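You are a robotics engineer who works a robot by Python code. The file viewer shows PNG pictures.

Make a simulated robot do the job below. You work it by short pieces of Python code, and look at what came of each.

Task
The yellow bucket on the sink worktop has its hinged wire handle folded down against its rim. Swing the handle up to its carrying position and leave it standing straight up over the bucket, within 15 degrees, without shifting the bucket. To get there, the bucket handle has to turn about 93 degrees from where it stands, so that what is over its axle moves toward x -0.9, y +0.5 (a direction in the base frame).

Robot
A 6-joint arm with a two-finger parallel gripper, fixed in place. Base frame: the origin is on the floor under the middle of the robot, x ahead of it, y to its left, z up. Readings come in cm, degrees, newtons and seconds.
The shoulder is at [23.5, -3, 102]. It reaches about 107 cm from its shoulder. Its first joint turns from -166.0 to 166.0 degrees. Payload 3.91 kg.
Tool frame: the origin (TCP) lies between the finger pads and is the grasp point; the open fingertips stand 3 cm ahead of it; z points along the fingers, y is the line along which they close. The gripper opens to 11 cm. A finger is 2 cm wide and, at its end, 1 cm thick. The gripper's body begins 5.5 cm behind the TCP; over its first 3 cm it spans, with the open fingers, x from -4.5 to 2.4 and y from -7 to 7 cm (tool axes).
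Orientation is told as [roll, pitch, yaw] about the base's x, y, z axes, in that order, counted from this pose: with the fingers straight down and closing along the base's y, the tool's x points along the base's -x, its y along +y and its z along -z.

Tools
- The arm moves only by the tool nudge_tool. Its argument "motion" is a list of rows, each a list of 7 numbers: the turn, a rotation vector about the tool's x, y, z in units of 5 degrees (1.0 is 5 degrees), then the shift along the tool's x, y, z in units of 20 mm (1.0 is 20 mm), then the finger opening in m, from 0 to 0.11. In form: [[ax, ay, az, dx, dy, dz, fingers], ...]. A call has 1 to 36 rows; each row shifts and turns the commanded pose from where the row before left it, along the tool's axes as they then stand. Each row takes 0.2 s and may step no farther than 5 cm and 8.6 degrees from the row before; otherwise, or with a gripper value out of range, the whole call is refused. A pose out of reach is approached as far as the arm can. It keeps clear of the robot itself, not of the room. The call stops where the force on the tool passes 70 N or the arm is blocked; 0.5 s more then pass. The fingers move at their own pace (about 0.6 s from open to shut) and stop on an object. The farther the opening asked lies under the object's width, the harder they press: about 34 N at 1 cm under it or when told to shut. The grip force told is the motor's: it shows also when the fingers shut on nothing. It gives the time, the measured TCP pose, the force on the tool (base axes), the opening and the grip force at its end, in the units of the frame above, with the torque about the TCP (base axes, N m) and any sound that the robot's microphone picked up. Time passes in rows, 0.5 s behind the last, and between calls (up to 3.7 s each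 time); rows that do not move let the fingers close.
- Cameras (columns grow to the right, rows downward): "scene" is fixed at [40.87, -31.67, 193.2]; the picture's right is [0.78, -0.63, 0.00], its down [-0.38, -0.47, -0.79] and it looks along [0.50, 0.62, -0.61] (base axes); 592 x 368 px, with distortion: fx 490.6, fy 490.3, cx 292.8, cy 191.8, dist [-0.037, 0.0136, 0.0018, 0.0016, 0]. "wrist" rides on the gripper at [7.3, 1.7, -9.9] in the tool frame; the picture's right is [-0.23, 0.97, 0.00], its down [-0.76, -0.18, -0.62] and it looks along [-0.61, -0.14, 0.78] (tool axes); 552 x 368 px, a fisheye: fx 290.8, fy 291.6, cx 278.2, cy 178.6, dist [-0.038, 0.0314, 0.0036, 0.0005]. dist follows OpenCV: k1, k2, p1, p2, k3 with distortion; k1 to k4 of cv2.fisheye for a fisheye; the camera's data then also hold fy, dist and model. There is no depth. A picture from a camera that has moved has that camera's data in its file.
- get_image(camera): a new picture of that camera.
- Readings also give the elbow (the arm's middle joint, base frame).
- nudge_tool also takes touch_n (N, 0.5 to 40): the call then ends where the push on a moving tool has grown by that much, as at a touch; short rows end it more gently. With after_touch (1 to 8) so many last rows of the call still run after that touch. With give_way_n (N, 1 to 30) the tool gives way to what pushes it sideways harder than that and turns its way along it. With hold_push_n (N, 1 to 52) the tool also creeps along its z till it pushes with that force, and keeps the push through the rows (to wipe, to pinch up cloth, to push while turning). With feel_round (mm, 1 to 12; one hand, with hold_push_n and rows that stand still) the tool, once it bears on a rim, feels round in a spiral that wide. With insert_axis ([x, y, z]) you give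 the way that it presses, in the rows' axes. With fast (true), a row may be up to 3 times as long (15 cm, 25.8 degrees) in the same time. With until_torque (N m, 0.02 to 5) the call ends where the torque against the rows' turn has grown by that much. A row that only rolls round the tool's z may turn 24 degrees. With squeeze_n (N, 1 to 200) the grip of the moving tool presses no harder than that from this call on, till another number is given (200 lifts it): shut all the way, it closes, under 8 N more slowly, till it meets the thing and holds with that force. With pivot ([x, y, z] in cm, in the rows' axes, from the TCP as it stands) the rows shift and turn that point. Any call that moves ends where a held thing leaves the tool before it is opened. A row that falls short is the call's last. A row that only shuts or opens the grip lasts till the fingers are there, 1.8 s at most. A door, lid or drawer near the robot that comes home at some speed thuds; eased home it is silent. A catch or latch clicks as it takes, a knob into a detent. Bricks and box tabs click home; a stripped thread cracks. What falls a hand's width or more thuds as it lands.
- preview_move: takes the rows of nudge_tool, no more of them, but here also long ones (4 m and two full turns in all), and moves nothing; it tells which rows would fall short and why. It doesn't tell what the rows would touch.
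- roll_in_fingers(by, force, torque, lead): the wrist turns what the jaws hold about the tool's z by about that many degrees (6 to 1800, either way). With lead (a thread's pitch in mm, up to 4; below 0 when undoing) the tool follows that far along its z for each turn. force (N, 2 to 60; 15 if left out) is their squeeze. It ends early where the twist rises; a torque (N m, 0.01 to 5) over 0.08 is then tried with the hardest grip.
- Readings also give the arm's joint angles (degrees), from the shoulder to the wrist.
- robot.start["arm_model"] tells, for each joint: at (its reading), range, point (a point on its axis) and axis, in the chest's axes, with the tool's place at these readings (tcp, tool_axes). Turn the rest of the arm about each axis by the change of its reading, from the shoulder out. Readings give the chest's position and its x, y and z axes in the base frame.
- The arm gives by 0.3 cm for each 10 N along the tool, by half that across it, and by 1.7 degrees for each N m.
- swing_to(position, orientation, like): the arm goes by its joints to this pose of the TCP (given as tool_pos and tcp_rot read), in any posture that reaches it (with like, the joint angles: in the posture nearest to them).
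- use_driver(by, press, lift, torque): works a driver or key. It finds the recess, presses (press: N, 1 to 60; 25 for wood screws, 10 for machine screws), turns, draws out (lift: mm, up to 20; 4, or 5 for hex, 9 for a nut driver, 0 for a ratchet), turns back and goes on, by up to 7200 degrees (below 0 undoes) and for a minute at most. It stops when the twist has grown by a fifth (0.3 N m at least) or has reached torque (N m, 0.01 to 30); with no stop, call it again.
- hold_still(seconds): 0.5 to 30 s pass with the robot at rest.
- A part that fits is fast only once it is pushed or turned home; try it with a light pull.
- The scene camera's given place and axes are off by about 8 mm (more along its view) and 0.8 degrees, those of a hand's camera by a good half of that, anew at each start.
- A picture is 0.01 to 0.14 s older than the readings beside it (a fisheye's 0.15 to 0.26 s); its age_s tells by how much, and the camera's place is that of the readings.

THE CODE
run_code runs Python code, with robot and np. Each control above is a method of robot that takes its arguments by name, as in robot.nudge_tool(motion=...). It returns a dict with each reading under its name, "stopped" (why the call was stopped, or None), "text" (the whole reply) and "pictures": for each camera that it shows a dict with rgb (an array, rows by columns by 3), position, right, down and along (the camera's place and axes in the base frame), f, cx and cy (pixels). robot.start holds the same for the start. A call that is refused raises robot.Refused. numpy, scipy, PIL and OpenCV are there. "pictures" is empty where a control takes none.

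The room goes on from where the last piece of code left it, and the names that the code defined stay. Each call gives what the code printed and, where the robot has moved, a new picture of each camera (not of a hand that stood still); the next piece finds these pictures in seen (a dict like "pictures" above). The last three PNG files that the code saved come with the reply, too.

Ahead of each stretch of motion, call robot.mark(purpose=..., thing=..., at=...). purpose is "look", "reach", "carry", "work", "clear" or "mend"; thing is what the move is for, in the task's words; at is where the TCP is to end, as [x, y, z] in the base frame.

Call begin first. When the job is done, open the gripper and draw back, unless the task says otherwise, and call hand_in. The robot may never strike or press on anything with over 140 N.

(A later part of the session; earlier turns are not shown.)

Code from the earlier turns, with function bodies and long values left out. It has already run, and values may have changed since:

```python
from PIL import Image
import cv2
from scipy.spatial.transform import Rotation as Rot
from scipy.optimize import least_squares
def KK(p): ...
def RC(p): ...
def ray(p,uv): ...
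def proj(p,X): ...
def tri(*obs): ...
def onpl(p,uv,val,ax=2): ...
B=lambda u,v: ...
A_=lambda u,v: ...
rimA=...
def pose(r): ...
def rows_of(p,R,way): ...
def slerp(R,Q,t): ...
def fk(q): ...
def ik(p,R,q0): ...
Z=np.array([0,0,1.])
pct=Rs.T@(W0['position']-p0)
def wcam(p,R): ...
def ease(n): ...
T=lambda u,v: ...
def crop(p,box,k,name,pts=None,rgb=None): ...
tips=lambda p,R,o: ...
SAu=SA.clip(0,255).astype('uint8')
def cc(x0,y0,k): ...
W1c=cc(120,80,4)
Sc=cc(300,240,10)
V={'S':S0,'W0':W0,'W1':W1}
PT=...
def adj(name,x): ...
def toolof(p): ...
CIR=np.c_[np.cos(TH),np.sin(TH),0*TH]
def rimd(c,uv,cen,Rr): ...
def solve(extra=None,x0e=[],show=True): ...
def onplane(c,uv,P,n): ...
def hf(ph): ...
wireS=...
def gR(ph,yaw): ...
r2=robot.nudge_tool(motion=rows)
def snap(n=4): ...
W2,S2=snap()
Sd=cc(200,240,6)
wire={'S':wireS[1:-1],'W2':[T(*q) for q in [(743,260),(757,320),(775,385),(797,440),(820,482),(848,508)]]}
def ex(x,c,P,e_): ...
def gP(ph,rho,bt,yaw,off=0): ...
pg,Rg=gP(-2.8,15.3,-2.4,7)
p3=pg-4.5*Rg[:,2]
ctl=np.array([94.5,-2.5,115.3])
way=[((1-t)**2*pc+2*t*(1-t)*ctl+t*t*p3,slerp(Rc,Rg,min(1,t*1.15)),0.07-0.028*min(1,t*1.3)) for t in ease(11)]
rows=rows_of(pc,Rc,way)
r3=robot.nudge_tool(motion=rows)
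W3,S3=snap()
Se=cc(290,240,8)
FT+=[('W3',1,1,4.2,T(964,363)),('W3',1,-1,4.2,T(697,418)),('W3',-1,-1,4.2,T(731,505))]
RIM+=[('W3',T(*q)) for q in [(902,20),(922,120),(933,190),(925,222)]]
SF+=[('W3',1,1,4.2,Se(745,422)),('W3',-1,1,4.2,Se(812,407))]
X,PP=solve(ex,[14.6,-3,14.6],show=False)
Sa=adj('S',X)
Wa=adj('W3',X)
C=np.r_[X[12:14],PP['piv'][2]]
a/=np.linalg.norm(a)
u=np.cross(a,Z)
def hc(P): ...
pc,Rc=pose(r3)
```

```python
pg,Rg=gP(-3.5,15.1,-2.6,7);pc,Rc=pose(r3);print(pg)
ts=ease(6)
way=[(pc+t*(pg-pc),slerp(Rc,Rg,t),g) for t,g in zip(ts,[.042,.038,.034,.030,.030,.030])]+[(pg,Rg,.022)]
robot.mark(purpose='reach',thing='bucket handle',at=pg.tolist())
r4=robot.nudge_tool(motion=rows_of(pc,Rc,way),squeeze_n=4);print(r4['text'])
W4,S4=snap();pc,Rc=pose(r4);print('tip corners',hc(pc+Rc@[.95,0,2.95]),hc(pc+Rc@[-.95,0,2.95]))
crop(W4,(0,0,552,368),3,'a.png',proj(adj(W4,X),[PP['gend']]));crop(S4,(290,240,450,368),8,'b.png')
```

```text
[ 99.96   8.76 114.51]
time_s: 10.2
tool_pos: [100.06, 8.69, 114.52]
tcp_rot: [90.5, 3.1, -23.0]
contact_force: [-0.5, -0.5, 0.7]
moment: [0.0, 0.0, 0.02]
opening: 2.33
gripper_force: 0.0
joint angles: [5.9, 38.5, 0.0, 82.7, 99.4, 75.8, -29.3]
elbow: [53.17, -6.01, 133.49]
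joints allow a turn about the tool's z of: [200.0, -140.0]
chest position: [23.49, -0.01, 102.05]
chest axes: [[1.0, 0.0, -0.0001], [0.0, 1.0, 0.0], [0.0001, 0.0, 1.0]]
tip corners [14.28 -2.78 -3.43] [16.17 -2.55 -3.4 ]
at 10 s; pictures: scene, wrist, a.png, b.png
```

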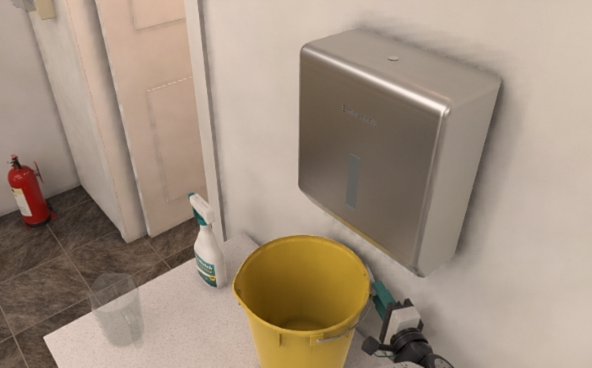

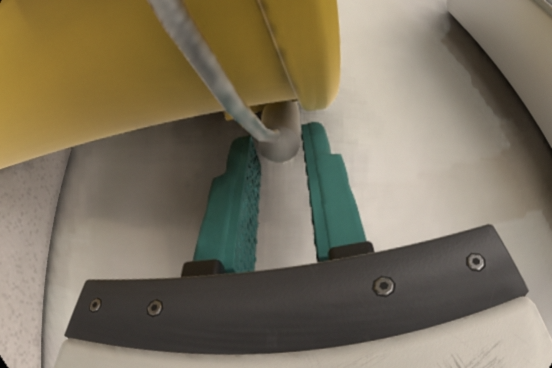

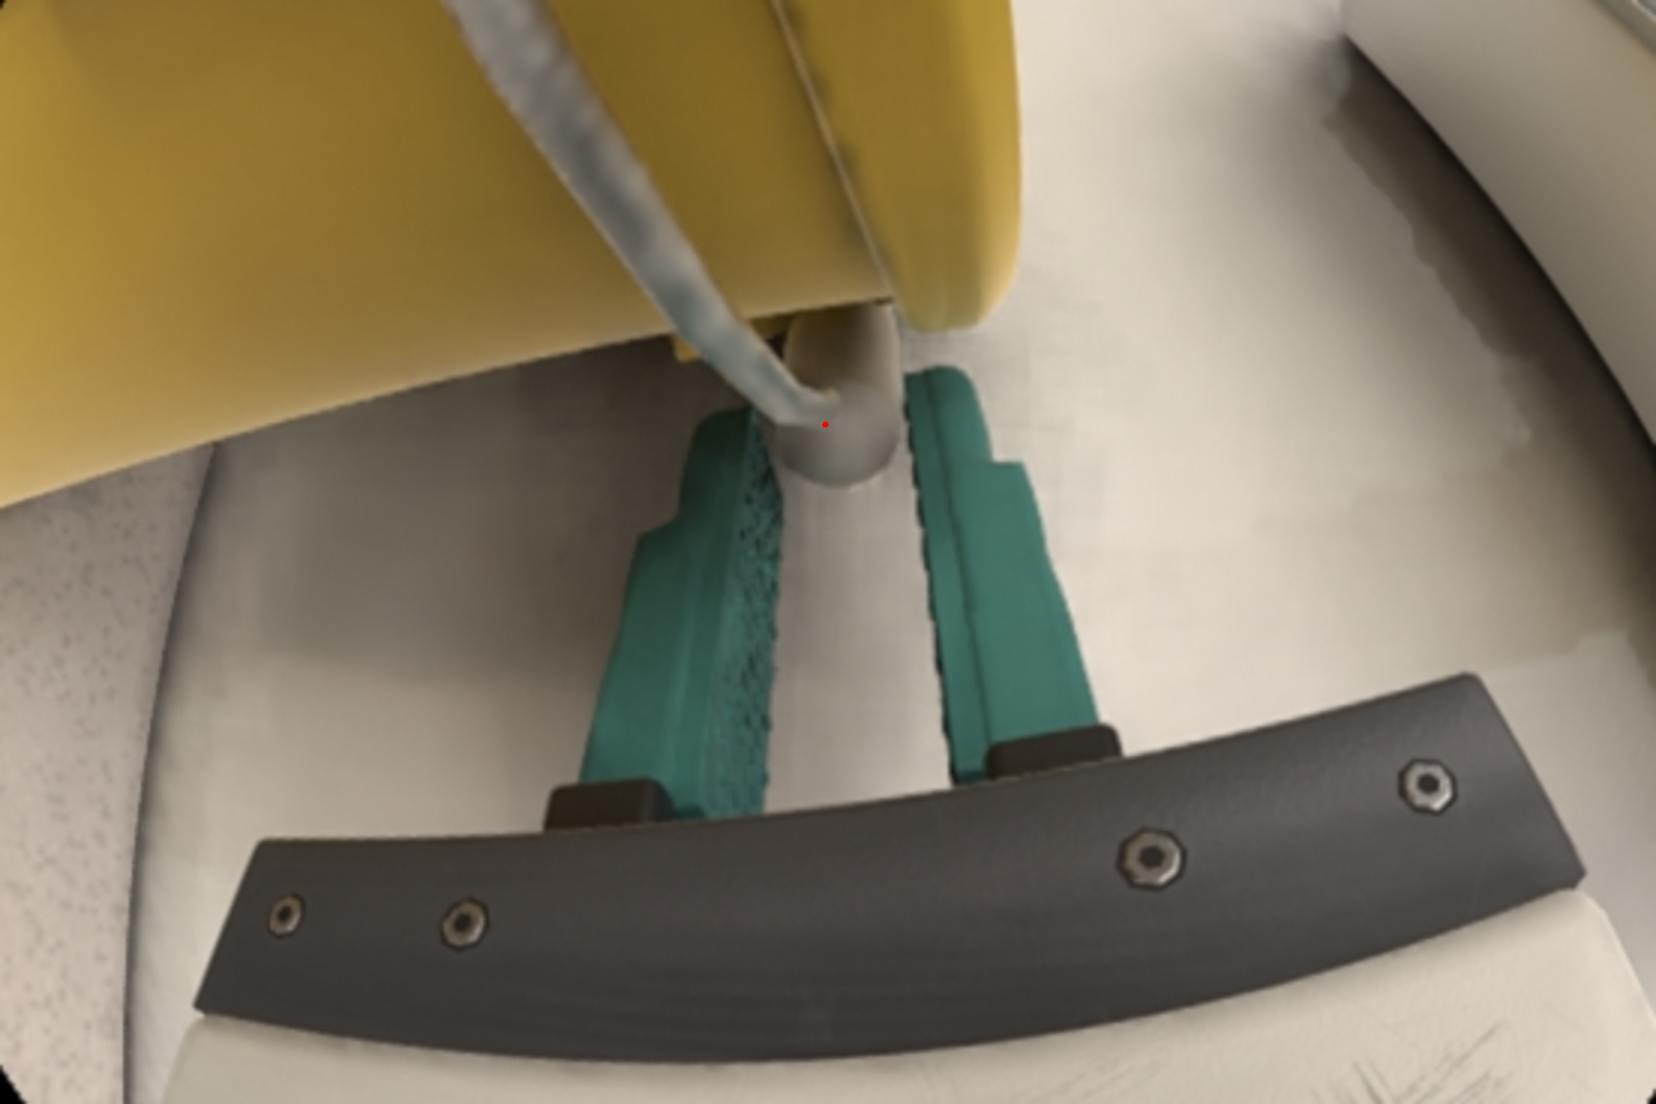

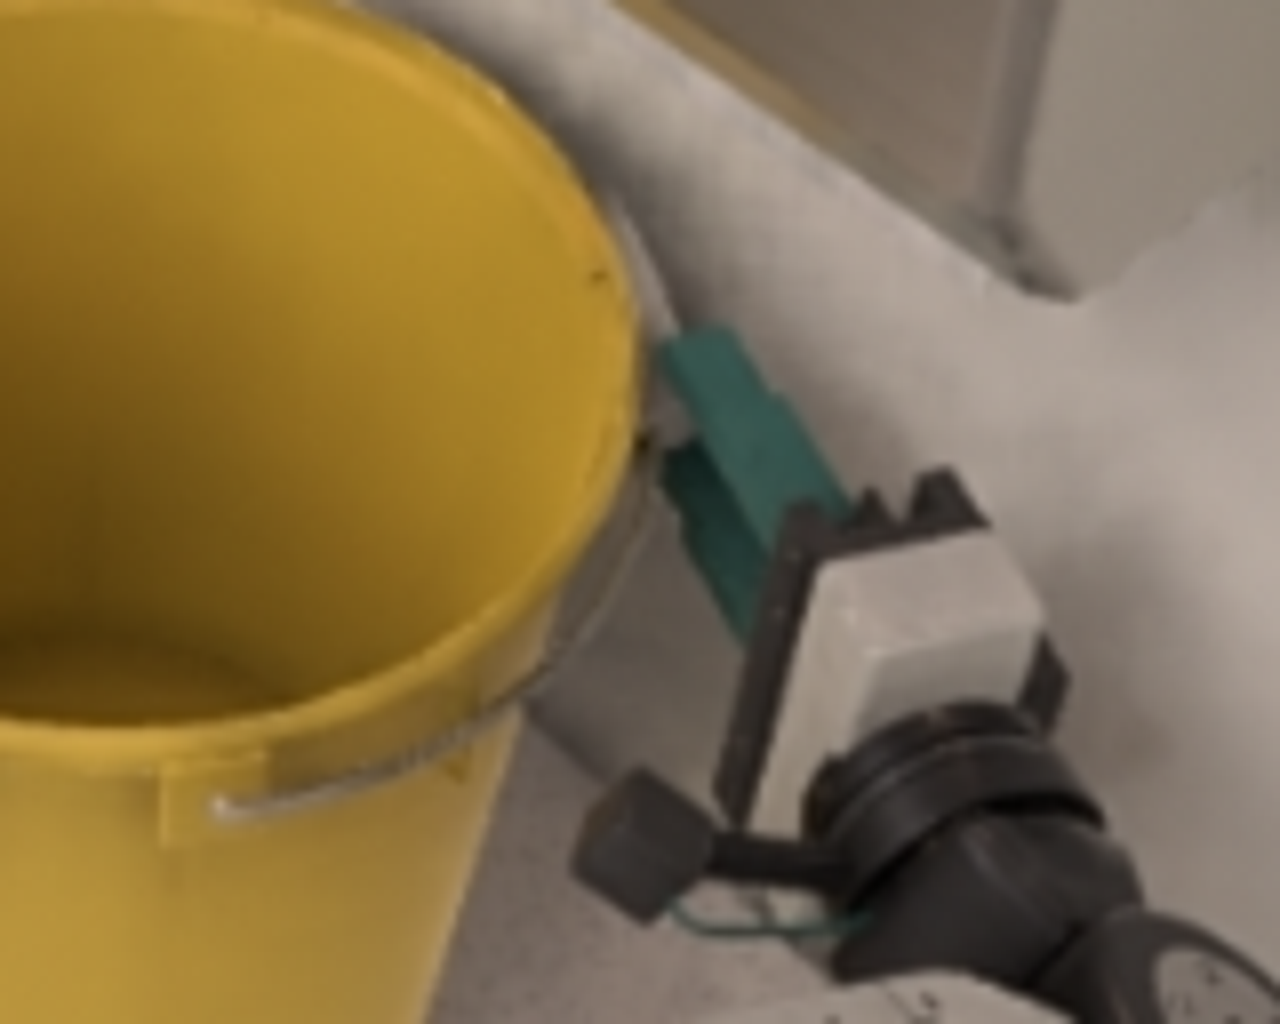

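```python
from scipy.interpolate import PchipInterpolator as PC
KP=np.array([[-3.5,15.2,-2.65,7,0],[0,15.0,-2.6,7,1],[8,15.0,-2.6,7,5],[15,14.9,-2.7,7,9],[21,14.3,-3.2,7,11],[27,13.2,-4.3,7,11],[33,12.1,-5.6,7,9],[40,11.5,-6.3,7,4],[48,11.5,-6.3,7,0],[95,11.5,-6.3,7,0]])
sch=PC(KP[:,0],KP[:,1:])
def SP(ph):
    rho,bt,yaw,lead=sch(ph);e,n=hf(ph);R=gR(ph,yaw)@Rot.from_euler('z',-lead,degrees=True).as_matrix()
    return C+rho*e+bt*a-3*R[:,2],R
def box(x,y,z,n=6): return np.array(np.meshgrid(np.linspace(*x,n),np.linspace(*y,n),np.linspace(*z,n))).reshape(3,-1).T
body=np.r_[box((-2.4,2.4),(-7,7),(-9.5,-5.5),9),box((-4.5,-2.4),(-2,2),(-10,-6))]
wr=np.array([[5*np.cos(t),5*np.sin(t),z] for t in np.arange(0,6.28,.3) for z in np.arange(-26,-10,2.)])
camb=box((5.6,9.6),(0,3.3),(-12,-8.6))
def fing(g): return np.concatenate([np.r_[box((-1,1),(s_*g/2,s_*(g/2+1)),(0.5,3)),box((-1.1,1.1),(s_*g/2,s_*(g/2+1.5)),(-5.5,.5))] for s_ in(-1,1)])
def dbox(P): return np.linalg.norm(np.maximum(0,np.maximum([91.5,-2.6,129.6]-P,P-[105,26,170])),axis=1).min()
def drim(P): return (np.hypot(np.hypot(*(P-C)[:,:2].T)-13.4,np.maximum(0,np.abs(P[:,2]-116.65)-.3))-.5).min()
for ph in [-3.5,0,4,8,12,15,18,21,24,27,30,33,36,40,45,50,60,70,80,90]:
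    p,R=SP(ph);e,n=hf(ph);t=np.radians(np.arange(0,74,1.));Wp=C+14.5*(-np.outer(np.cos(t),a)+np.outer(np.sin(t),e));tf=lambda P:p+P@R.T
    Wt=(Wp-p)@R;ins=Wt[(abs(Wt[:,0])<1)&(Wt[:,2]<3)]
    print(ph,'disp',np.array([dbox(tf(P)) for P in(body,wr,fing(2.3))]),'rim',np.array([drim(tf(P)) for P in(body,camb,fing(2.3))]),'cam-wire %.1f'%np.linalg.norm(tf(camb)[:,None]-Wp,axis=2).min(),'x %.1f'%tf(body)[:,0].max(),'gend',(C+14.36*e-4.09*a-p)@R,len(ins),'roll %.0f'%np.degrees(np.arcsin(-R[2,0])))
```

```text
-3.5 disp [ 8.01 10.19 12.38] rim [4.09 3.02 0.65] cam-wire 2.4 x 101.9 gend [1.01 0.   1.67] 0 roll -3
0 disp [ 7.11  9.17 11.48] rim [3.83 2.86 0.34] cam-wire 2.3 x 101.7 gend [0.82 0.01 1.6 ] 0 roll 1
4 disp [ 5.76  8.   10.27] rim [3.81 2.82 0.41] cam-wire 2.3 x 101.8 gend [0.82 0.04 1.6 ] 0 roll 7
8 disp [4.49 6.81 9.09] rim [3.77 2.78 0.51] cam-wire 2.3 x 101.9 gend [0.81 0.07 1.6 ] 0 roll 13
12 disp [3.32 5.69 7.96] rim [3.8  2.77 0.47] cam-wire 2.3 x 101.7 gend [0.77 0.1  1.63] 0 roll 19
15 disp [2.53 4.85 7.16] rim [3.89 2.79 0.62] cam-wire 2.3 x 101.7 gend [0.7  0.11 1.69] 0 roll 24
18 disp [1.84 4.05 6.44] rim [4.   2.87 0.71] cam-wire 2.4 x 101.6 gend [0.46 0.08 1.84] 1 roll 28
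21 disp [1.27 3.37 5.82] rim [4.05 3.03 0.92] cam-wire 2.5 x 101.1 gend [0.05 0.01 2.11] 5 roll 32
24 disp [0.81 2.82 5.32] rim [4.09 3.32 1.28] cam-wire 2.8 x 100.4 gend [-0.51 -0.1   2.53] 9 roll 35
27 disp [0.63 2.4  4.92] rim [4.2  3.72 1.68] cam-wire 3.2 x 99.6 gend [-1.16 -0.22  3.07] 14 roll 38
30 disp [0.99 2.05 4.6 ] rim [4.39 4.24 1.87] cam-wire 3.7 x 98.6 gend [-1.83 -0.33  3.68] 14 roll 40
33 disp [1.8  2.   4.31] rim [4.6  4.72 2.12] cam-wire 4.2 x 97.7 gend [-2.4  -0.38  4.22] 13 roll 42
36 disp [1.83 1.97 4.1 ] rim [4.77 5.06 2.43] cam-wire 4.5 x 97.0 gend [-2.81 -0.35  4.59] 12 roll 43
40 disp [1.4  1.98 3.74] rim [4.87 5.3  2.92] cam-wire 4.8 x 96.2 gend [-3.1  -0.22  4.84] 12 roll 44
45 disp [0.71 1.86 3.15] rim [5.03 5.3  3.74] cam-wire 4.8 x 95.6 gend [-3.11 -0.05  4.84] 12 roll 45
50 disp [0.82 1.87 2.76] rim [5.25 5.31 4.57] cam-wire 4.8 x 95.1 gend [-3.11 -0.    4.84] 12 roll 49
60 disp [0.68 2.85 2.66] rim [5.95 5.34 6.12] cam-wire 4.8 x 93.9 gend [-3.11  0.    4.84] 12 roll 59
70 disp [2.03 4.42 2.86] rim [6.82 5.37 7.45] cam-wire 4.8 x 92.3 gend [-3.11  0.    4.84] 12 roll 69
80 disp [1.31 6.37 2.67] rim [7.72 5.39 8.47] cam-wire 4.8 x 90.4 gend [-3.11 -0.    4.84] 12 roll 78
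90 disp [3.28 8.41 3.73] rim [8.31 5.39 9.17] cam-wire 4.8 x 88.2 gend [-3.11 -0.    4.84] 12 roll 83
at 10 s; pictures: none, as the robot has not moved
```

```python
KP[-3:]=[[40,11.3,-6.6,5,4],[48,11.2,-6.7,4,0],[95,11.2,-6.7,4,0]];sch=PC(KP[:,0],KP[:,1:])
pc,Rc=pose(r4)
way=[(*SP(ph),.022) for ph in [-2,0,2.5,5,7.5,10,12.5,15,17.5,19.5,21]]
robot.mark(purpose='work',thing='bucket handle',at=SP(90.5)[0].tolist())
r5=robot.nudge_tool(motion=rows_of(pc,Rc,way),touch_n=5);print(r5['text'],way[-1][0])
W5,S5=snap();pc,Rc=pose(r5);print('tip corners',hc(pc+Rc@[.95,0,2.95]),hc(pc+Rc@[-.95,0,2.95]))
crop(W5,(0,0,552,368),2,'a.png');crop(S5,(220,220,450,368),6,'b.png',[A_(*q) for q in rimA]+[Sc(175,1008)])
```

```text
time_s: 13.3
tool_pos: [97.98, 9.31, 120.73]
tcp_rot: [87.1, -31.7, -21.9]
contact_force: [0.4, -0.2, -1.3]
moment: [-0.03, 0.02, -0.03]
opening: 2.33
gripper_force: 0.0
joint angles: [5.6, 31.7, 0.0, 83.9, 95.6, 72.9, -57.7]
elbow: [49.4, -5.68, 136.38]
joints allow a turn about the tool's z of: [230.0, -110.0]
chest position: [23.48, -0.01, 102.05]
chest axes: [[1.0, 0.0, 0.0], [0.0, 1.0, 0.0], [0.0, 0.0, 1.0]] [ 98.15   9.12 120.71]
tip corners [13.16 -3.28 20.7 ] [15.01 -3.06 22.11]
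at 13 s; pictures: scene, wrist, a.png, b.png
```

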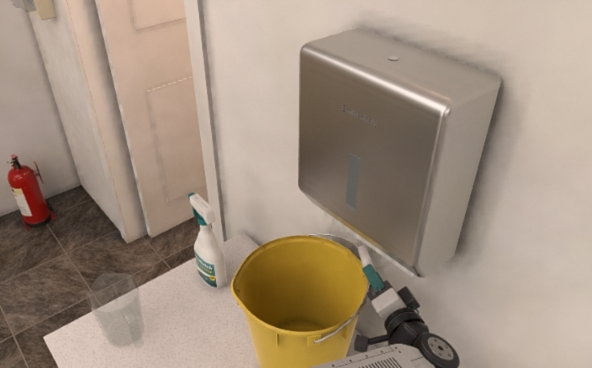

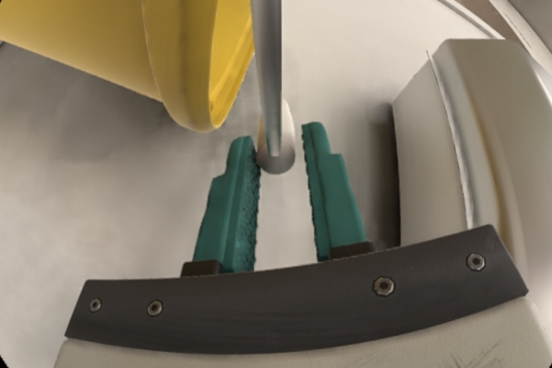

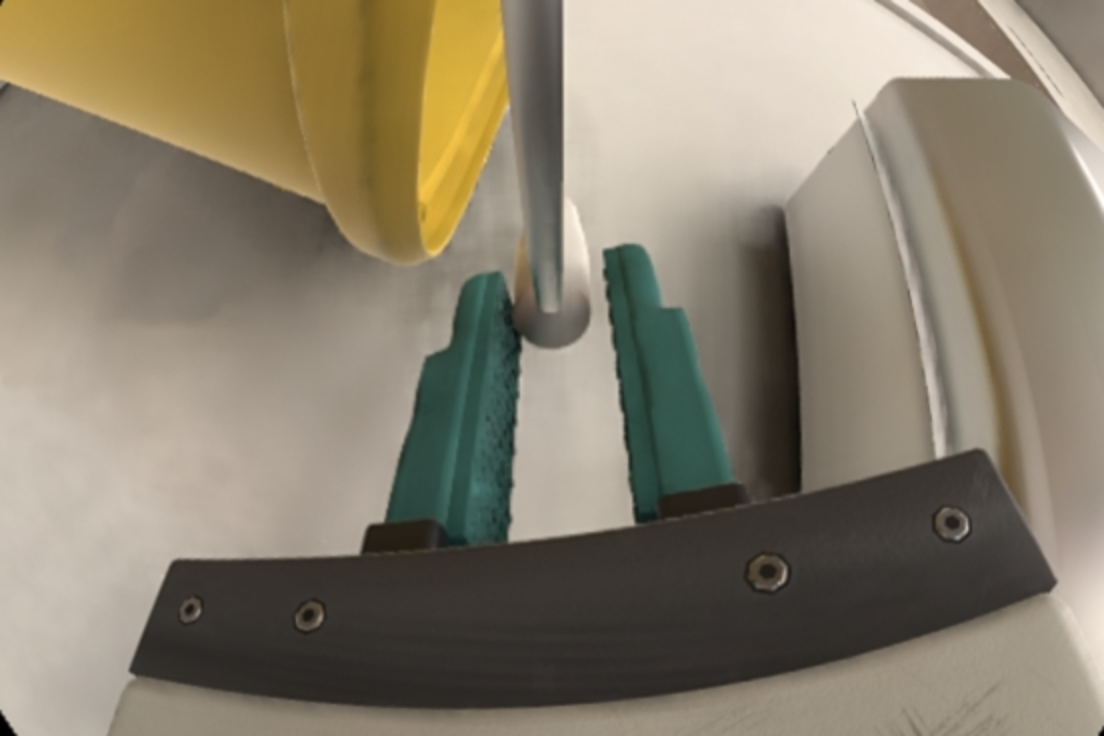

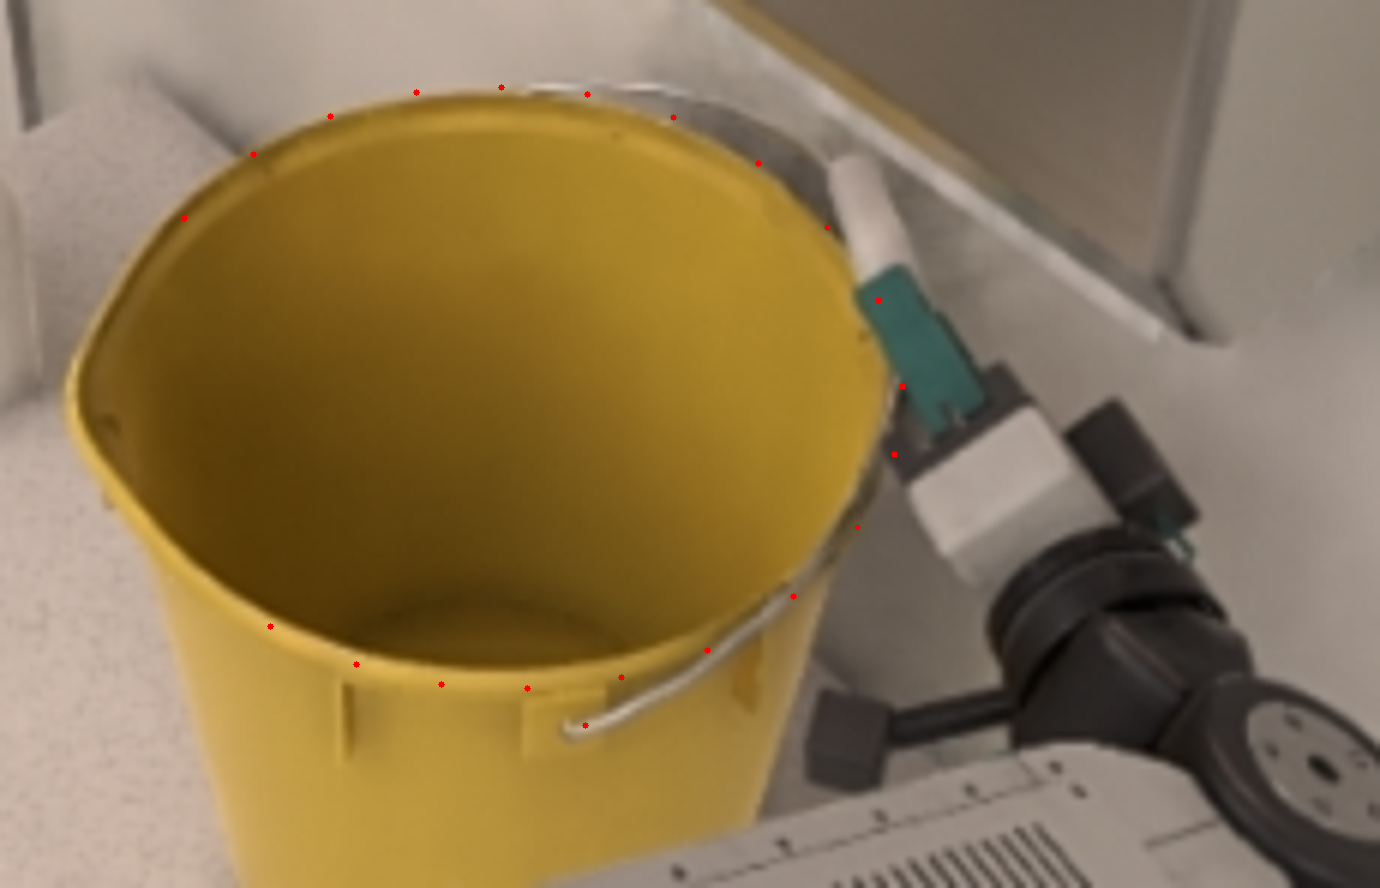

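```python
def track(A,Bi,c,h=7):
    g=lambda I:cv2.resize(I.astype(np.float32).mean(2),None,fx=8,fy=8,interpolation=cv2.INTER_CUBIC)
    A8,B8=g(A),g(Bi);x,y=int(c[0]*8+3.5),int(c[1]*8+3.5);H=h*8;m=40
    res=cv2.matchTemplate(B8[y-H-m:y+H+m,x-H-m:x+H+m],A8[y-H:y+H,x-H:x+H],cv2.TM_CCOEFF_NORMED);_,v,_,l=cv2.minMaxLoc(res)
    return (np.array(l)-m)/8,round(v,2)
FE={'spout':(235,287),'rib':(280,339),'ribbot':(280,345),'lugL':(309,337),'spot':(363,274),'farspot':(264,247),'bottle':(212,278)}
for k,c in FE.items(): print(k,track(S4['rgb'],S5['rgb'],c,4 if k!='spout' else 9),track(SAu,S4['rgb'],c,4 if k!='spout' else 9))
def edges(I,row):
    y=(I[row,:,0].astype(float)-I[row,:,2])/ (I[row,:,0]+1.);y=y[222:385];th=.38;i=np.where(y>th)[0];l,r=i[0],i[-1]
    return round(222+l-(y[l]-th)/(y[l]-y[l-1]),2),round(222+r+(y[r]-th)/(y[r]-y[min(r+1,len(y)-1)]+1e-6),2)
for row in (287,315,325,335,345,355,366): print(row,edges(SAu,row),edges(S4['rgb'],row),edges(S5['rgb'],row))
Wa=adj(W5,X);Sf=cc(220,220,6);D=cc(0,0,2)
print('spot',tri((Sa,Sf(862,336)),(Wa,D(423,212))),PP['spot'])
print('towel far corner',tri((adj('W2',X),T(1270,226)),(Wa,D(853,101))),'near',onpl(Sa,Sf(1155,341),130))
d=ray(Wa,D(552,312));L=1.78/np.linalg.norm(ray(Wa,D(513,314))-ray(Wa,D(591,310)));print('gend',hc(Wa['position']+L*d),(Wa['position']+L*d-pc)@Rc)
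Image.fromarray((128+2*(S5['rgb'].astype(int)-S4['rgb'])).clip(0,255).astype('uint8')).crop((220,220,450,368)).resize((1380,888),Image.BICUBIC).save('a.png')
rimP=np.r_[X[12:15]+13.4*CIR[::6]+[0,0,.47],X[12:15]+13.88*CIR[::6]-[0,0,.3]]
crop(W5,(0,0,400,260),4,'b.png',proj(Wa,np.r_[rimP,[PP['spot']]]))
print([robot.get_image(camera='scene').get('contact_force') for i in range(3)])
```

```text
spout (array([-1.  , -0.12]), 0.99) (array([0., 0.]), 1.0)
rib (array([-2.12,  0.  ]), 0.95) (array([-0.12,  0.12]), 0.99)
ribbot (array([-2.  , -0.12]), 0.94) (array([-0.12,  0.  ]), 0.98)
lugL (array([-2.88,  0.38]), 0.86) (array([-0.38,  0.  ]), 0.91)
spot (array([-1.38, -5.  ]), 0.4) (array([-0.12, -0.25]), 0.89)
farspot (array([ 0.12, -0.12]), 0.97) (array([-0.12,  0.  ]), 0.94)
bottle (array([0., 0.]), 1.0) (array([0., 0.]), 1.0)
287 (np.float64(231.29), np.float64(369.89)) (np.float64(231.29), np.float64(370.49)) (np.float64(230.11), np.float64(367.57))
315 (np.float64(246.5), np.float64(358.88)) (np.float64(246.5), np.float64(359.32)) (np.float64(245.3), np.float64(357.36))
325 (np.float64(249.33), np.float64(355.19)) (np.float64(249.36), np.float64(355.64)) (np.float64(248.24), np.float64(354.66))
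335 (np.float64(252.24), np.float64(352.66)) (np.float64(252.27), np.float64(352.42)) (np.float64(251.12), np.float64(351.63))
345 (np.float64(254.95), np.float64(349.44)) (np.float64(254.98), np.float64(349.12)) (np.float64(253.86), np.float64(349.06))
355 (np.float64(257.63), np.float64(345.96)) (np.float64(257.7), np.float64(345.94)) (np.float64(256.62), np.float64(346.03))
366 (np.float64(260.41), np.float64(342.75)) (np.float64(260.62), np.float64(342.94)) (np.float64(259.53), np.float64(313.44))
spot (array([100.44,  14.35, 116.17]), [0.11, 0.11]) [100.78  14.52 116.26]
towel far corner (array([ 96.76,  23.87, 130.03]), [0.15, 0.15]) near [ 96.42   0.49 130.  ]
gend [14.03 -4.26 19.39] [ 0.28 -0.46  1.88]
[None, None, None]
at 13 s; pictures: a.png, b.png
```

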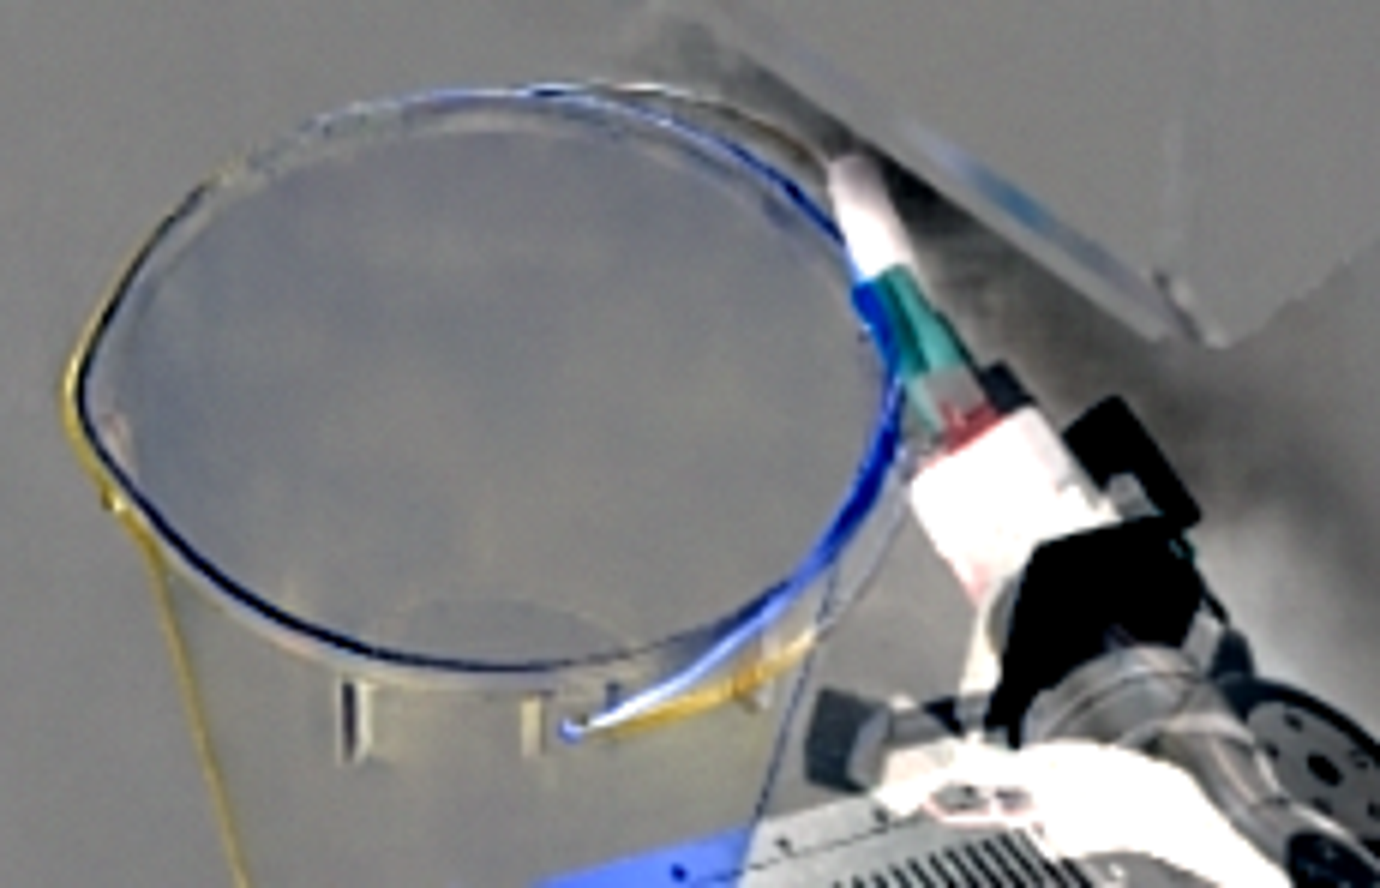

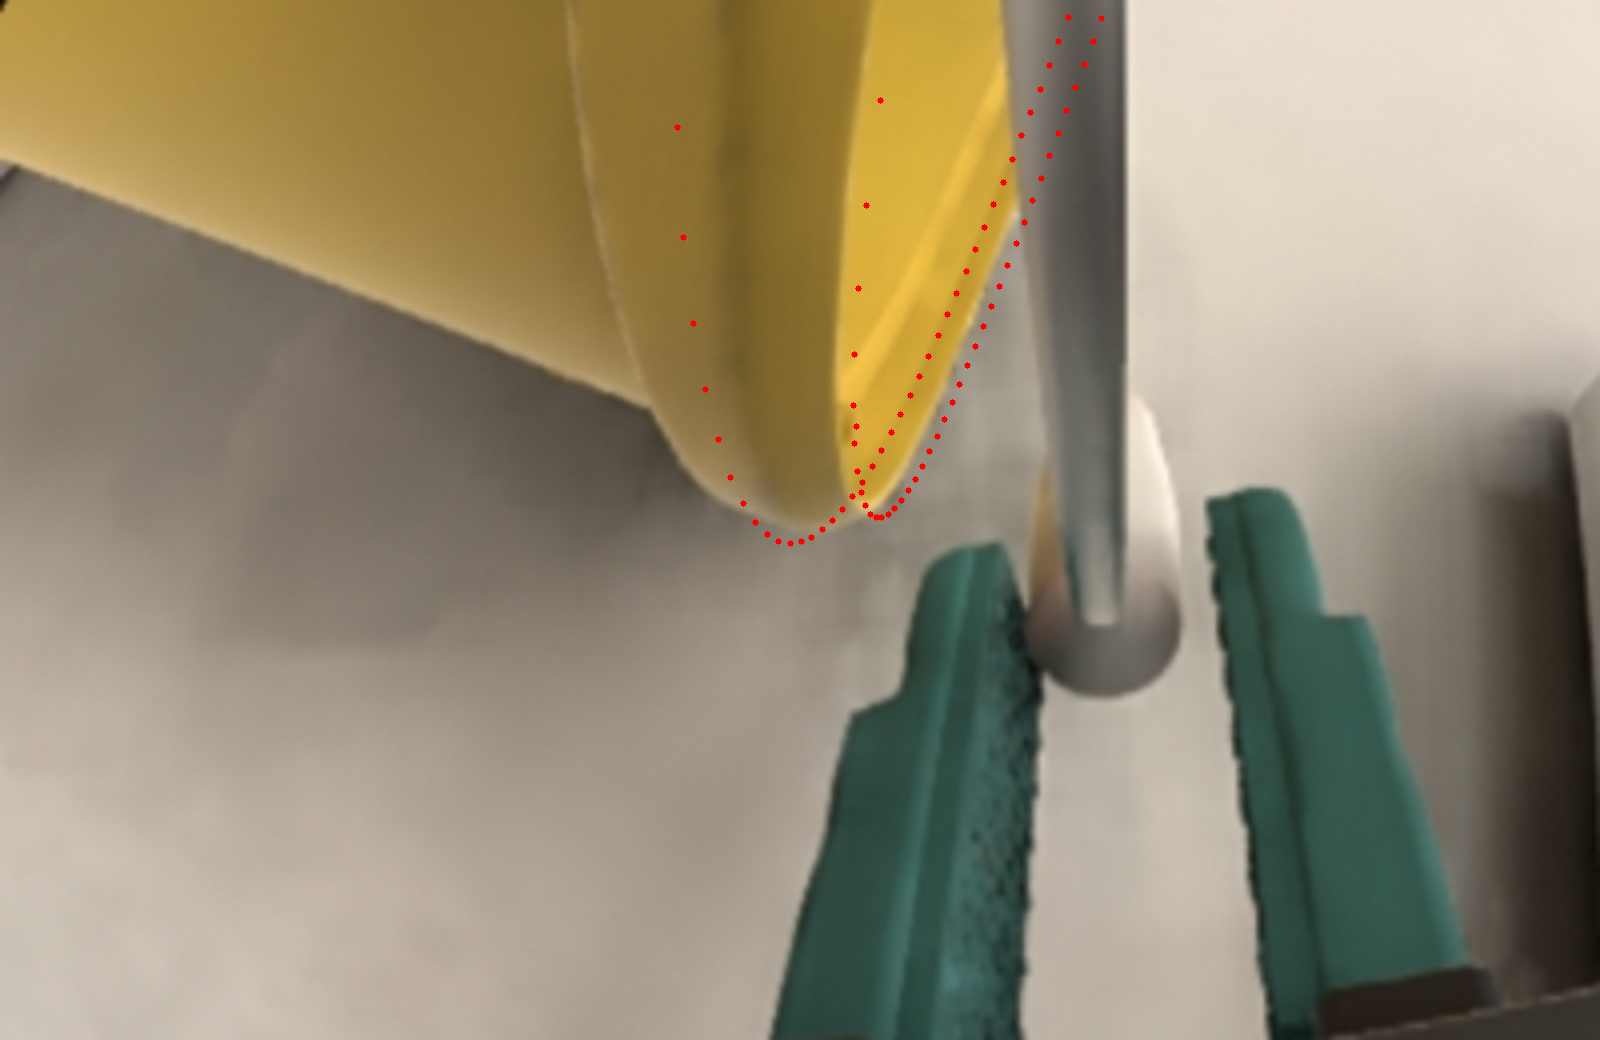

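```python
r6=robot.hold_still(seconds=1.5);print(r6['text'])
W6,S6=snap()
print(track(W5['rgb'],W6['rgb'],(276,160),20))
for k,c in FE.items(): print(k,track(S5['rgb'],S6['rgb'],c,4 if k!='spout' else 9))
for q_ in [(1118,398),(1198,515),(1190,560),(1065,435)]: print('lump',[Rc.T@(onplane(Sa,Sf(*q_),pc+y*Rc[:,1],Rc[:,1])-pc) for y in (0,1.5,2.5)])
```

```text
time_s: 14.9
tool_pos: [97.96, 9.31, 120.67]
tcp_rot: [87.1, -31.6, -21.9]
contact_force: [0.0, 0.0, -0.5]
mean force: [-0.03, -0.31, -0.51]
moment: [-0.02, 0.04, -0.01]
opening: 2.33
gripper_force: 0.1
joint angles: [5.6, 31.7, 0.0, 83.8, 95.6, 72.9, -57.6]
elbow: [49.4, -5.68, 136.38]
chest position: [23.49, -0.01, 102.05]
chest axes: [[1.0, 0.0, -0.0001], [0.0, 1.0, 0.0], [0.0001, 0.0, 1.0]]
(array([ 0.  , -0.12]), 1.0)
spout (array([0., 0.]), 1.0)
rib (array([0., 0.]), 1.0)
ribbot (array([0., 0.]), 1.0)
lugL (array([0., 0.]), 1.0)
spot (array([0., 0.]), 1.0)
farspot (array([0., 0.]), 1.0)
bottle (array([0., 0.]), 1.0)
lump [array([-4.36, -0.  , -5.24]), array([-4.42,  1.5 , -6.36]), array([-4.46,  2.5 , -7.1 ])]
lump [array([ -4.41,   0.  , -10.42]), array([ -4.47,   1.5 , -11.43]), array([ -4.51,   2.5 , -12.11])]
lump [array([ -3.46,   0.  , -11.57]), array([ -3.54,   1.5 , -12.56]), array([ -3.59,   2.5 , -13.22])]
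lump [array([-2.31, -0.  , -5.29]), array([-2.41,  1.5 , -6.41]), array([-2.47,  2.5 , -7.15])]
at 15 s; pictures: scene, wrist
```

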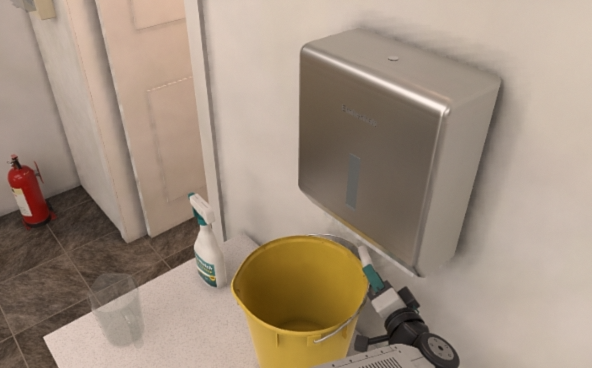

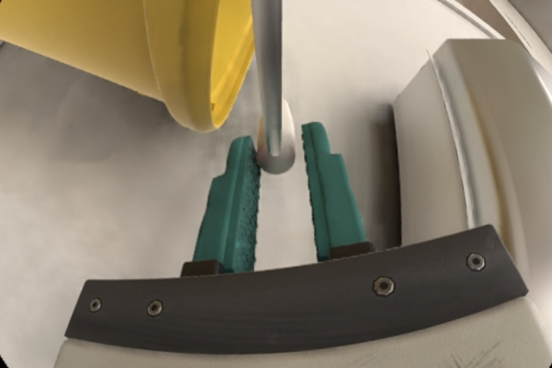

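```python
C0,a0,u0=C.copy(),a.copy(),u.copy()
F3={'spout':onpl(Sa,(233,287),117),'rib':PP['rib']+[0,0,1.5],'piv':PP['piv'],'spot':PP['spot'],'farspot':onpl(Sa,(264,247),116.5)}
obs={'spout':(-1.1,-.12),'rib':(-2.05,-.05),'piv':(-2.35,.6),'spot':(-1,1.5),'farspot':(.12,-.12)}
W5c=cc(0,0,4);Wa=adj(W6,X)
ww=[W5c(1064,20),W5c(1071,200),W5c(1083,380),W5c(1096,560)]
ws=[Sf(*q) for q in [(620,717),(680,684),(740,638),(785,597),(570,88),(640,89),(700,101),(760,123)]]
def hinge(y):
    Rz=Rot.from_euler('z',y[2],degrees=True).as_matrix();return C0+[y[0],y[1],0],Rz@a0,Rz@u0,Rz
def wirepts(y,lo=0,hi=180,st=.2):
    c,aa,uu,_=hinge(y);ph=np.radians(y[3]);ee=uu*np.cos(ph)+Z*np.sin(ph);t=np.radians(np.arange(lo,hi,st))
    return c-14.5*np.outer(np.cos(t),aa)+14.43*np.outer(np.sin(t),ee),c+14.36*ee-4.09*aa
def curve_res(cam,Wp,L):
    pp=proj(cam,Wp);r=[]
    for uv in L:
        i=min(np.linalg.norm(pp-uv,axis=1).argmin(),len(pp)-2);d=pp[i+1]-pp[i];d/=np.linalg.norm(d);v=uv-pp[i];r.append(d[0]*v[1]-d[1]*v[0])
    return np.array(r)
def f(y):
    c,aa,uu,Rz=hinge(y);Wp,ge=wirepts(y)
    return np.r_[np.concatenate([(proj(Sa,c+Rz@(F3[k]-C0))-proj(Sa,F3[k])-obs[k])/.25 for k in obs]),curve_res(Sa,Wp,ws)/.8,curve_res(Wa,Wp[:370],ww)/5,(proj(Wa,ge)-W5c(1104,624))/3]
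r=least_squares(f,[0,0,0,19.]);Y=r.x;print(Y,r.fun.round(1))
C,a,u,_=hinge(Y);print(C,a)
pc,Rc=pose(r6);print('tip',hc(pc+3*Rc[:,2]))
for ph in [20,25,30,35,40,45,50,55,60,65,70,75,80,90]:
    p,R=gP(ph,11.3,-6.5,2);tf=lambda P:p+P@R.T;Wp=wirepts([*Y[:3],ph],0,74,1)[0]
    print(ph,'disp',np.array([dbox(tf(P)) for P in(body,wr,fing(.5))]),'rim',np.array([drim(tf(P)) for P in(body,camb,fing(2.3))]),'cam-wire %.1f'%np.linalg.norm(tf(camb)[:,None]-Wp,axis=2).min())
```

```text
[-0.25  0.03 -0.98 19.02] [-0.2 -1.2 -0.6  1.1 -0.1  0.7  1.4 -1.  -1.1  0.3  0.6  0.3 -0.3 -0.2
 -0.5 -0.5 -0.8 -0.6 -0.2 -0.1 -0.2 -0.1  0.1  0.8]
[ 89.13  21.35 115.45] [0.51 0.86 0.  ]
tip [14.3  -2.8  20.84]
20 disp [2.9  6.07 8.17] rim [ 3.79  4.61 -0.38] cam-wire 4.1
25 disp [2.54 5.27 7.22] rim [3.78 4.6  0.11] cam-wire 4.1
30 disp [2.87 4.77 6.33] rim [3.88 4.59 0.87] cam-wire 4.1
35 disp [3.27 4.25 5.51] rim [4.04 4.58 1.73] cam-wire 4.1
40 disp [2.39 3.98 4.77] rim [4.15 4.58 2.59] cam-wire 4.1
45 disp [2.17 4.   4.11] rim [4.36 4.58 3.44] cam-wire 4.1
50 disp [2.26 4.03 3.68] rim [4.64 4.58 4.21] cam-wire 4.1
55 disp [2.22 4.3  3.4 ] rim [4.89 4.57 4.95] cam-wire 4.1
60 disp [2.22 4.85 3.17] rim [5.22 4.57 5.66] cam-wire 4.1
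65 disp [2.9  5.34 3.23] rim [5.6  4.57 6.28] cam-wire 4.1
70 disp [3.27 6.11 3.2 ] rim [6.01 4.57 6.86] cam-wire 4.1
75 disp [2.69 6.78 3.23] rim [6.43 4.57 7.38] cam-wire 4.1
80 disp [2.59 7.63 3.6 ] rim [6.85 4.57 7.8 ] cam-wire 4.1
90 disp [4.04 9.31 4.98] rim [7.38 4.57 8.43] cam-wire 4.1
at 15 s; pictures: none, as the robot has not moved
```

```python
def dpoly(P,poly,y0=-2.4,y1=25.7):
    c=np.array(poly,np.float32);d=np.array([-cv2.pointPolygonTest(c,(float(x),float(z)),True) for x,_,z in P]);dy=np.maximum(0,np.maximum(y0-P[:,1],P[:,1]-y1))
    return np.where(dy>0,np.hypot(np.maximum(d,0),dy),d).min()
real=[(91.6,166),(91.6,137.5),(95.5,132),(96.4,132),(96.4,129.9),(96.9,129.9),(96.9,132),(105,132),(105,166)];bx=[(91.6,166),(91.6,132),(105,132),(105,166)]
def GP(ph,lead=2,yaw=3,dr=-.35,bt=-2.9):
    R=gR(ph+lead,yaw);return C+14.36*hf(ph)[0]+dr*hf(ph+lead)[0]+bt*a-3*R[:,2],R
print('grip end in tool now',(wirepts(Y)[1]-pc)@Rc,'then',(wirepts(Y)[1]-GP(Y[3])[0])@GP(Y[3])[1])
for ph in [19,25,30,35,40,45,50,55,60,65,70,75,80,85,90]:
    p,R=GP(ph);tf=lambda P:p+P@R.T;Wp=wirepts([*Y[:3],ph],0,74,1)[0]
    print(ph,'real',np.array([dpoly(tf(P),real) for P in(body,wr,fing(1.8))]),'box',np.array([dpoly(tf(P),bx) for P in(body,wr,fing(1.8))]),'rim',np.array([drim(tf(P)) for P in(body,camb,fing(2.3))]),'cam-wire %.1f'%np.linalg.norm(tf(camb)[:,None]-Wp,axis=2).min())
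```

```text
grip end in tool now [ 0.21 -0.42  1.72] then [-0.29 -0.    1.79]
19 real [2.83 5.71 7.15] box [4.37 6.77 9.2 ] rim [2.85 1.83 0.19] cam-wire 1.4
25 real [2.91 4.79 5.79] box [3.02 5.29 7.8 ] rim [3.13 1.83 1.27] cam-wire 1.4
30 real [3.13 4.17 4.75] box [2.05 4.21 6.7 ] rim [3.28 1.87 2.27] cam-wire 1.4
35 real [2.12 3.8  3.81] box [1.22 3.16 5.68] rim [3.64 1.97 3.33] cam-wire 1.4
40 real [2.01 3.76 3.17] box [1.34 2.43 4.74] rim [3.95 2.1  4.4 ] cam-wire 1.4
45 real [2.   4.04 2.66] box [1.52 1.84 3.9 ] rim [4.4  2.26 5.44] cam-wire 1.4
50 real [1.88 4.44 2.49] box [0.65 1.54 3.24] rim [4.9  2.43 6.44] cam-wire 1.4
55 real [2.61 4.74 2.6 ] box [0.28 1.58 2.69] rim [5.44 2.6  7.37] cam-wire 1.4
60 real [2.88 5.07 2.44] box [0.27 1.92 2.27] rim [6.09 2.77 8.22] cam-wire 1.4
65 real [2.4  5.52 2.4 ] box [0.15 2.56 2.19] rim [6.79 2.93 9.01] cam-wire 1.4
70 real [2.6  6.09 2.95] box [1.4  3.49 2.12] rim [7.52 3.07 9.71] cam-wire 1.4
75 real [3.22 6.75 3.84] box [1.45 4.31 2.23] rim [ 8.26  3.18 10.31] cam-wire 1.4
80 real [3.62 7.44 4.44] box [0.9  5.42 2.02] rim [ 8.98  3.28 10.82] cam-wire 1.4
85 real [4.14 8.33 5.14] box [1.09 6.4  2.08] rim [ 9.67  3.34 11.24] cam-wire 1.4
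90 real [4.78 9.22 5.93] box [2.34 7.52 2.75] rim [ 9.82  3.35 11.38] cam-wire 1.4
at 15 s; pictures: none, as the robot has not moved
```

```python
GP2=lambda ph:GP(ph,lead=4,yaw=3,dr=-.2,bt=-2.8)
pq,Rq=GP2(19.2);pc,Rc=pose(r6);tipc=pc+3*Rc[:,2];tipq=pq+3*Rq[:,2];n=hf(19)[1];dn=((tipq-tipc)@n)*n
print(drim(pq+fing(2.3)@Rq.T),tipq-tipc)
way=[]
for tn,t in((.8,.2),(1,.65),(1,1)):
    R=slerp(Rc,Rq,t);way.append((tipc+tn*dn+t*(tipq-tipc-dn)-3*R[:,2],R,.022))
way.append((pq,Rq,0.0))
robot.mark(purpose='reach',thing='bucket handle',at=pq.tolist())
r7=robot.nudge_tool(motion=rows_of(pc,Rc,way),squeeze_n=7);print(r7['text'],pq)
W7,S7=snap();pc,Rc=pose(r7);print('tip',hc(pc+3*Rc[:,2]),'y.a',np.degrees(Rc[:,1]@a))
for k,c in FE.items(): print(k,track(S6['rgb'],S7['rgb'],c,4 if k!='spout' else 9))
crop(W7,(0,0,552,368),2,'a.png')
```

```text
0.3038337213055232 [ 0.01 -0.   -0.44]
time_s: 16.8
tool_pos: [97.8, 9.29, 120.12]
tcp_rot: [88.8, -23.2, -27.7]
contact_force: [0.3, -0.6, 0.1]
moment: [0.02, 0.04, 0.01]
opening: 1.81
gripper_force: 7.2
joint angles: [5.1, 29.8, 0.0, 88.4, 100.5, 69.1, -53.3]
elbow: [48.29, -5.34, 137.14]
joints allow a turn about the tool's z of: [220.0, -120.0]
chest position: [23.49, -0.01, 102.05]
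chest axes: [[1.0, 0.0, -0.0001], [0.0, 1.0, 0.0], [0.0001, 0.0, 1.0]] [ 97.74   9.42 120.16]
tip [14.25 -2.88 18.87] y.a -0.09484211965740097
spout (array([-0.5,  0. ]), 0.99)
rib (array([-0.75,  0.5 ]), 0.96)
ribbot (array([-1.12,  1.38]), 0.93)
lugL (array([-0.38,  0.  ]), 0.95)
spot (array([0.38, 1.  ]), 0.96)
farspot (array([-0.25, -0.12]), 0.97)
bottle (array([0., 0.]), 1.0)
at 17 s; pictures: scene, wrist, a.png
```

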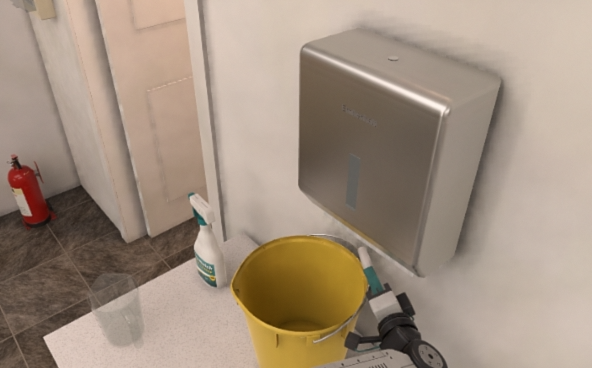

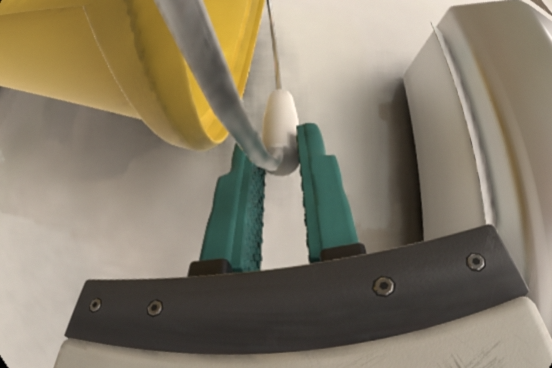

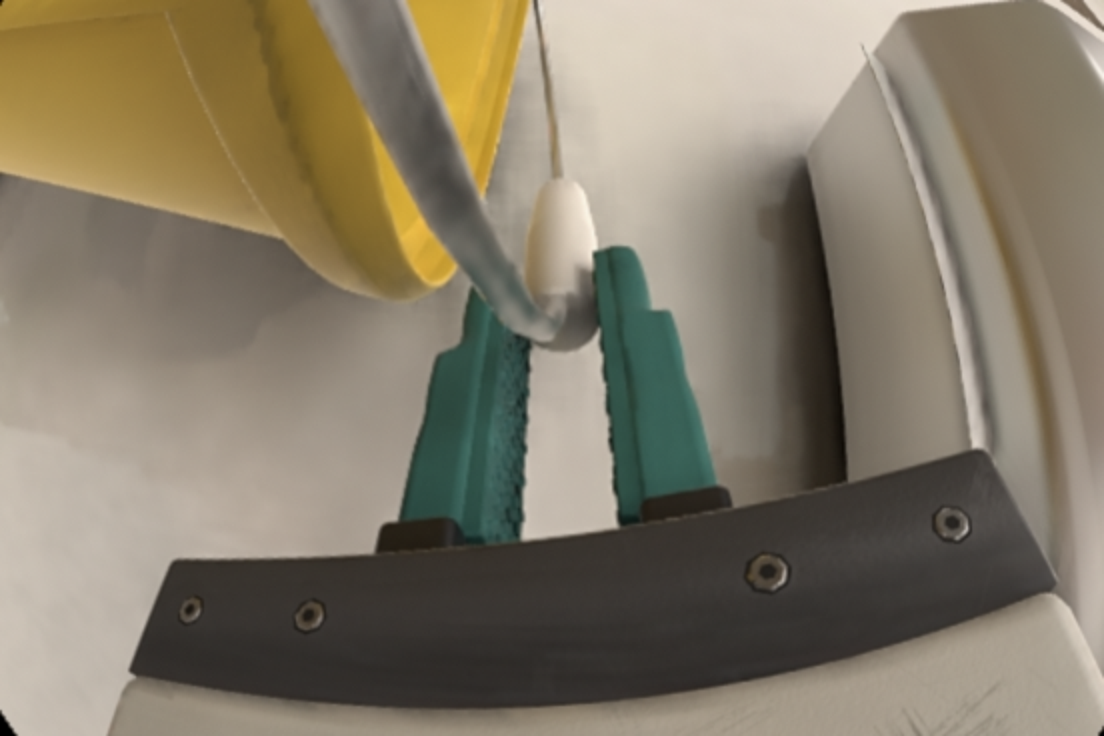

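```python
C=C+np.array([-.08,0.02,0])
def arc(p,R,d):
    H=Rot.from_rotvec(-a*np.radians(d)).as_matrix();return C+H@(p-C),H@R
p7,R7=pose(r7)
way=[(*arc(p7,R7,d),0.0) for d in np.linspace(0,42,25)[1:]]
rows=rows_of(p7,R7,way);print(robot.preview_move(motion=rows)['text'])
robot.mark(purpose='work',thing='bucket handle',at=arc(p7,R7,71)[0].tolist())
r8=robot.nudge_tool(motion=rows,touch_n=9);print(r8['text'],way[-1][0])
W8,S8=snap();pc,Rc=pose(r8);print('tip',hc(pc+3*Rc[:,2]),'y.a',np.degrees(Rc[:,1]@a))
for k,c in FE.items(): print(k,track(S7['rgb'],S8['rgb'],c,4 if k!='spout' else 9))
crop(W8,(0,0,552,368),2,'a.png');crop(S8,(220,190,450,368),6,'b.png',[A_(*q) for q in rimA]+[Sc(175,1008)])
```

```text
every row is in reach
time_s: 22.1
tool_pos: [92.37, 12.74, 128.13]
tcp_rot: [83.5, -65.2, -23.9]
contact_force: [1.8, -0.3, 0.9]
moment: [0.02, -0.02, -0.05]
opening: 1.81
gripper_force: 6.9
joint angles: [1.9, 18.0, 0.0, 94.2, 98.5, 63.1, -88.8]
elbow: [40.57, -3.57, 141.61]
joints allow a turn about the tool's z of: [260.0, -80.0]
chest position: [23.49, -0.01, 102.05]
chest axes: [[1.0, -0.0001, -0.0001], [0.0001, 1.0, 0.0], [0.0001, 0.0, 1.0]] [ 92.1   12.71 128.1 ]
tip [14.47 -2.69 60.05] y.a 0.06329985110185121
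spout (array([0.25, 0.62]), 0.99)
rib (array([1.  , 0.38]), 0.98)
ribbot (array([ 1.12, -1.62]), 0.88)
lugL (array([ 1.  , -0.25]), 0.72)
spot (array([-0.12, -5.  ]), 0.96)
farspot (array([0.38, 0.12]), 0.96)
bottle (array([0., 0.]), 1.0)
at 22 s; pictures: scene, wrist, a.png, b.png
```

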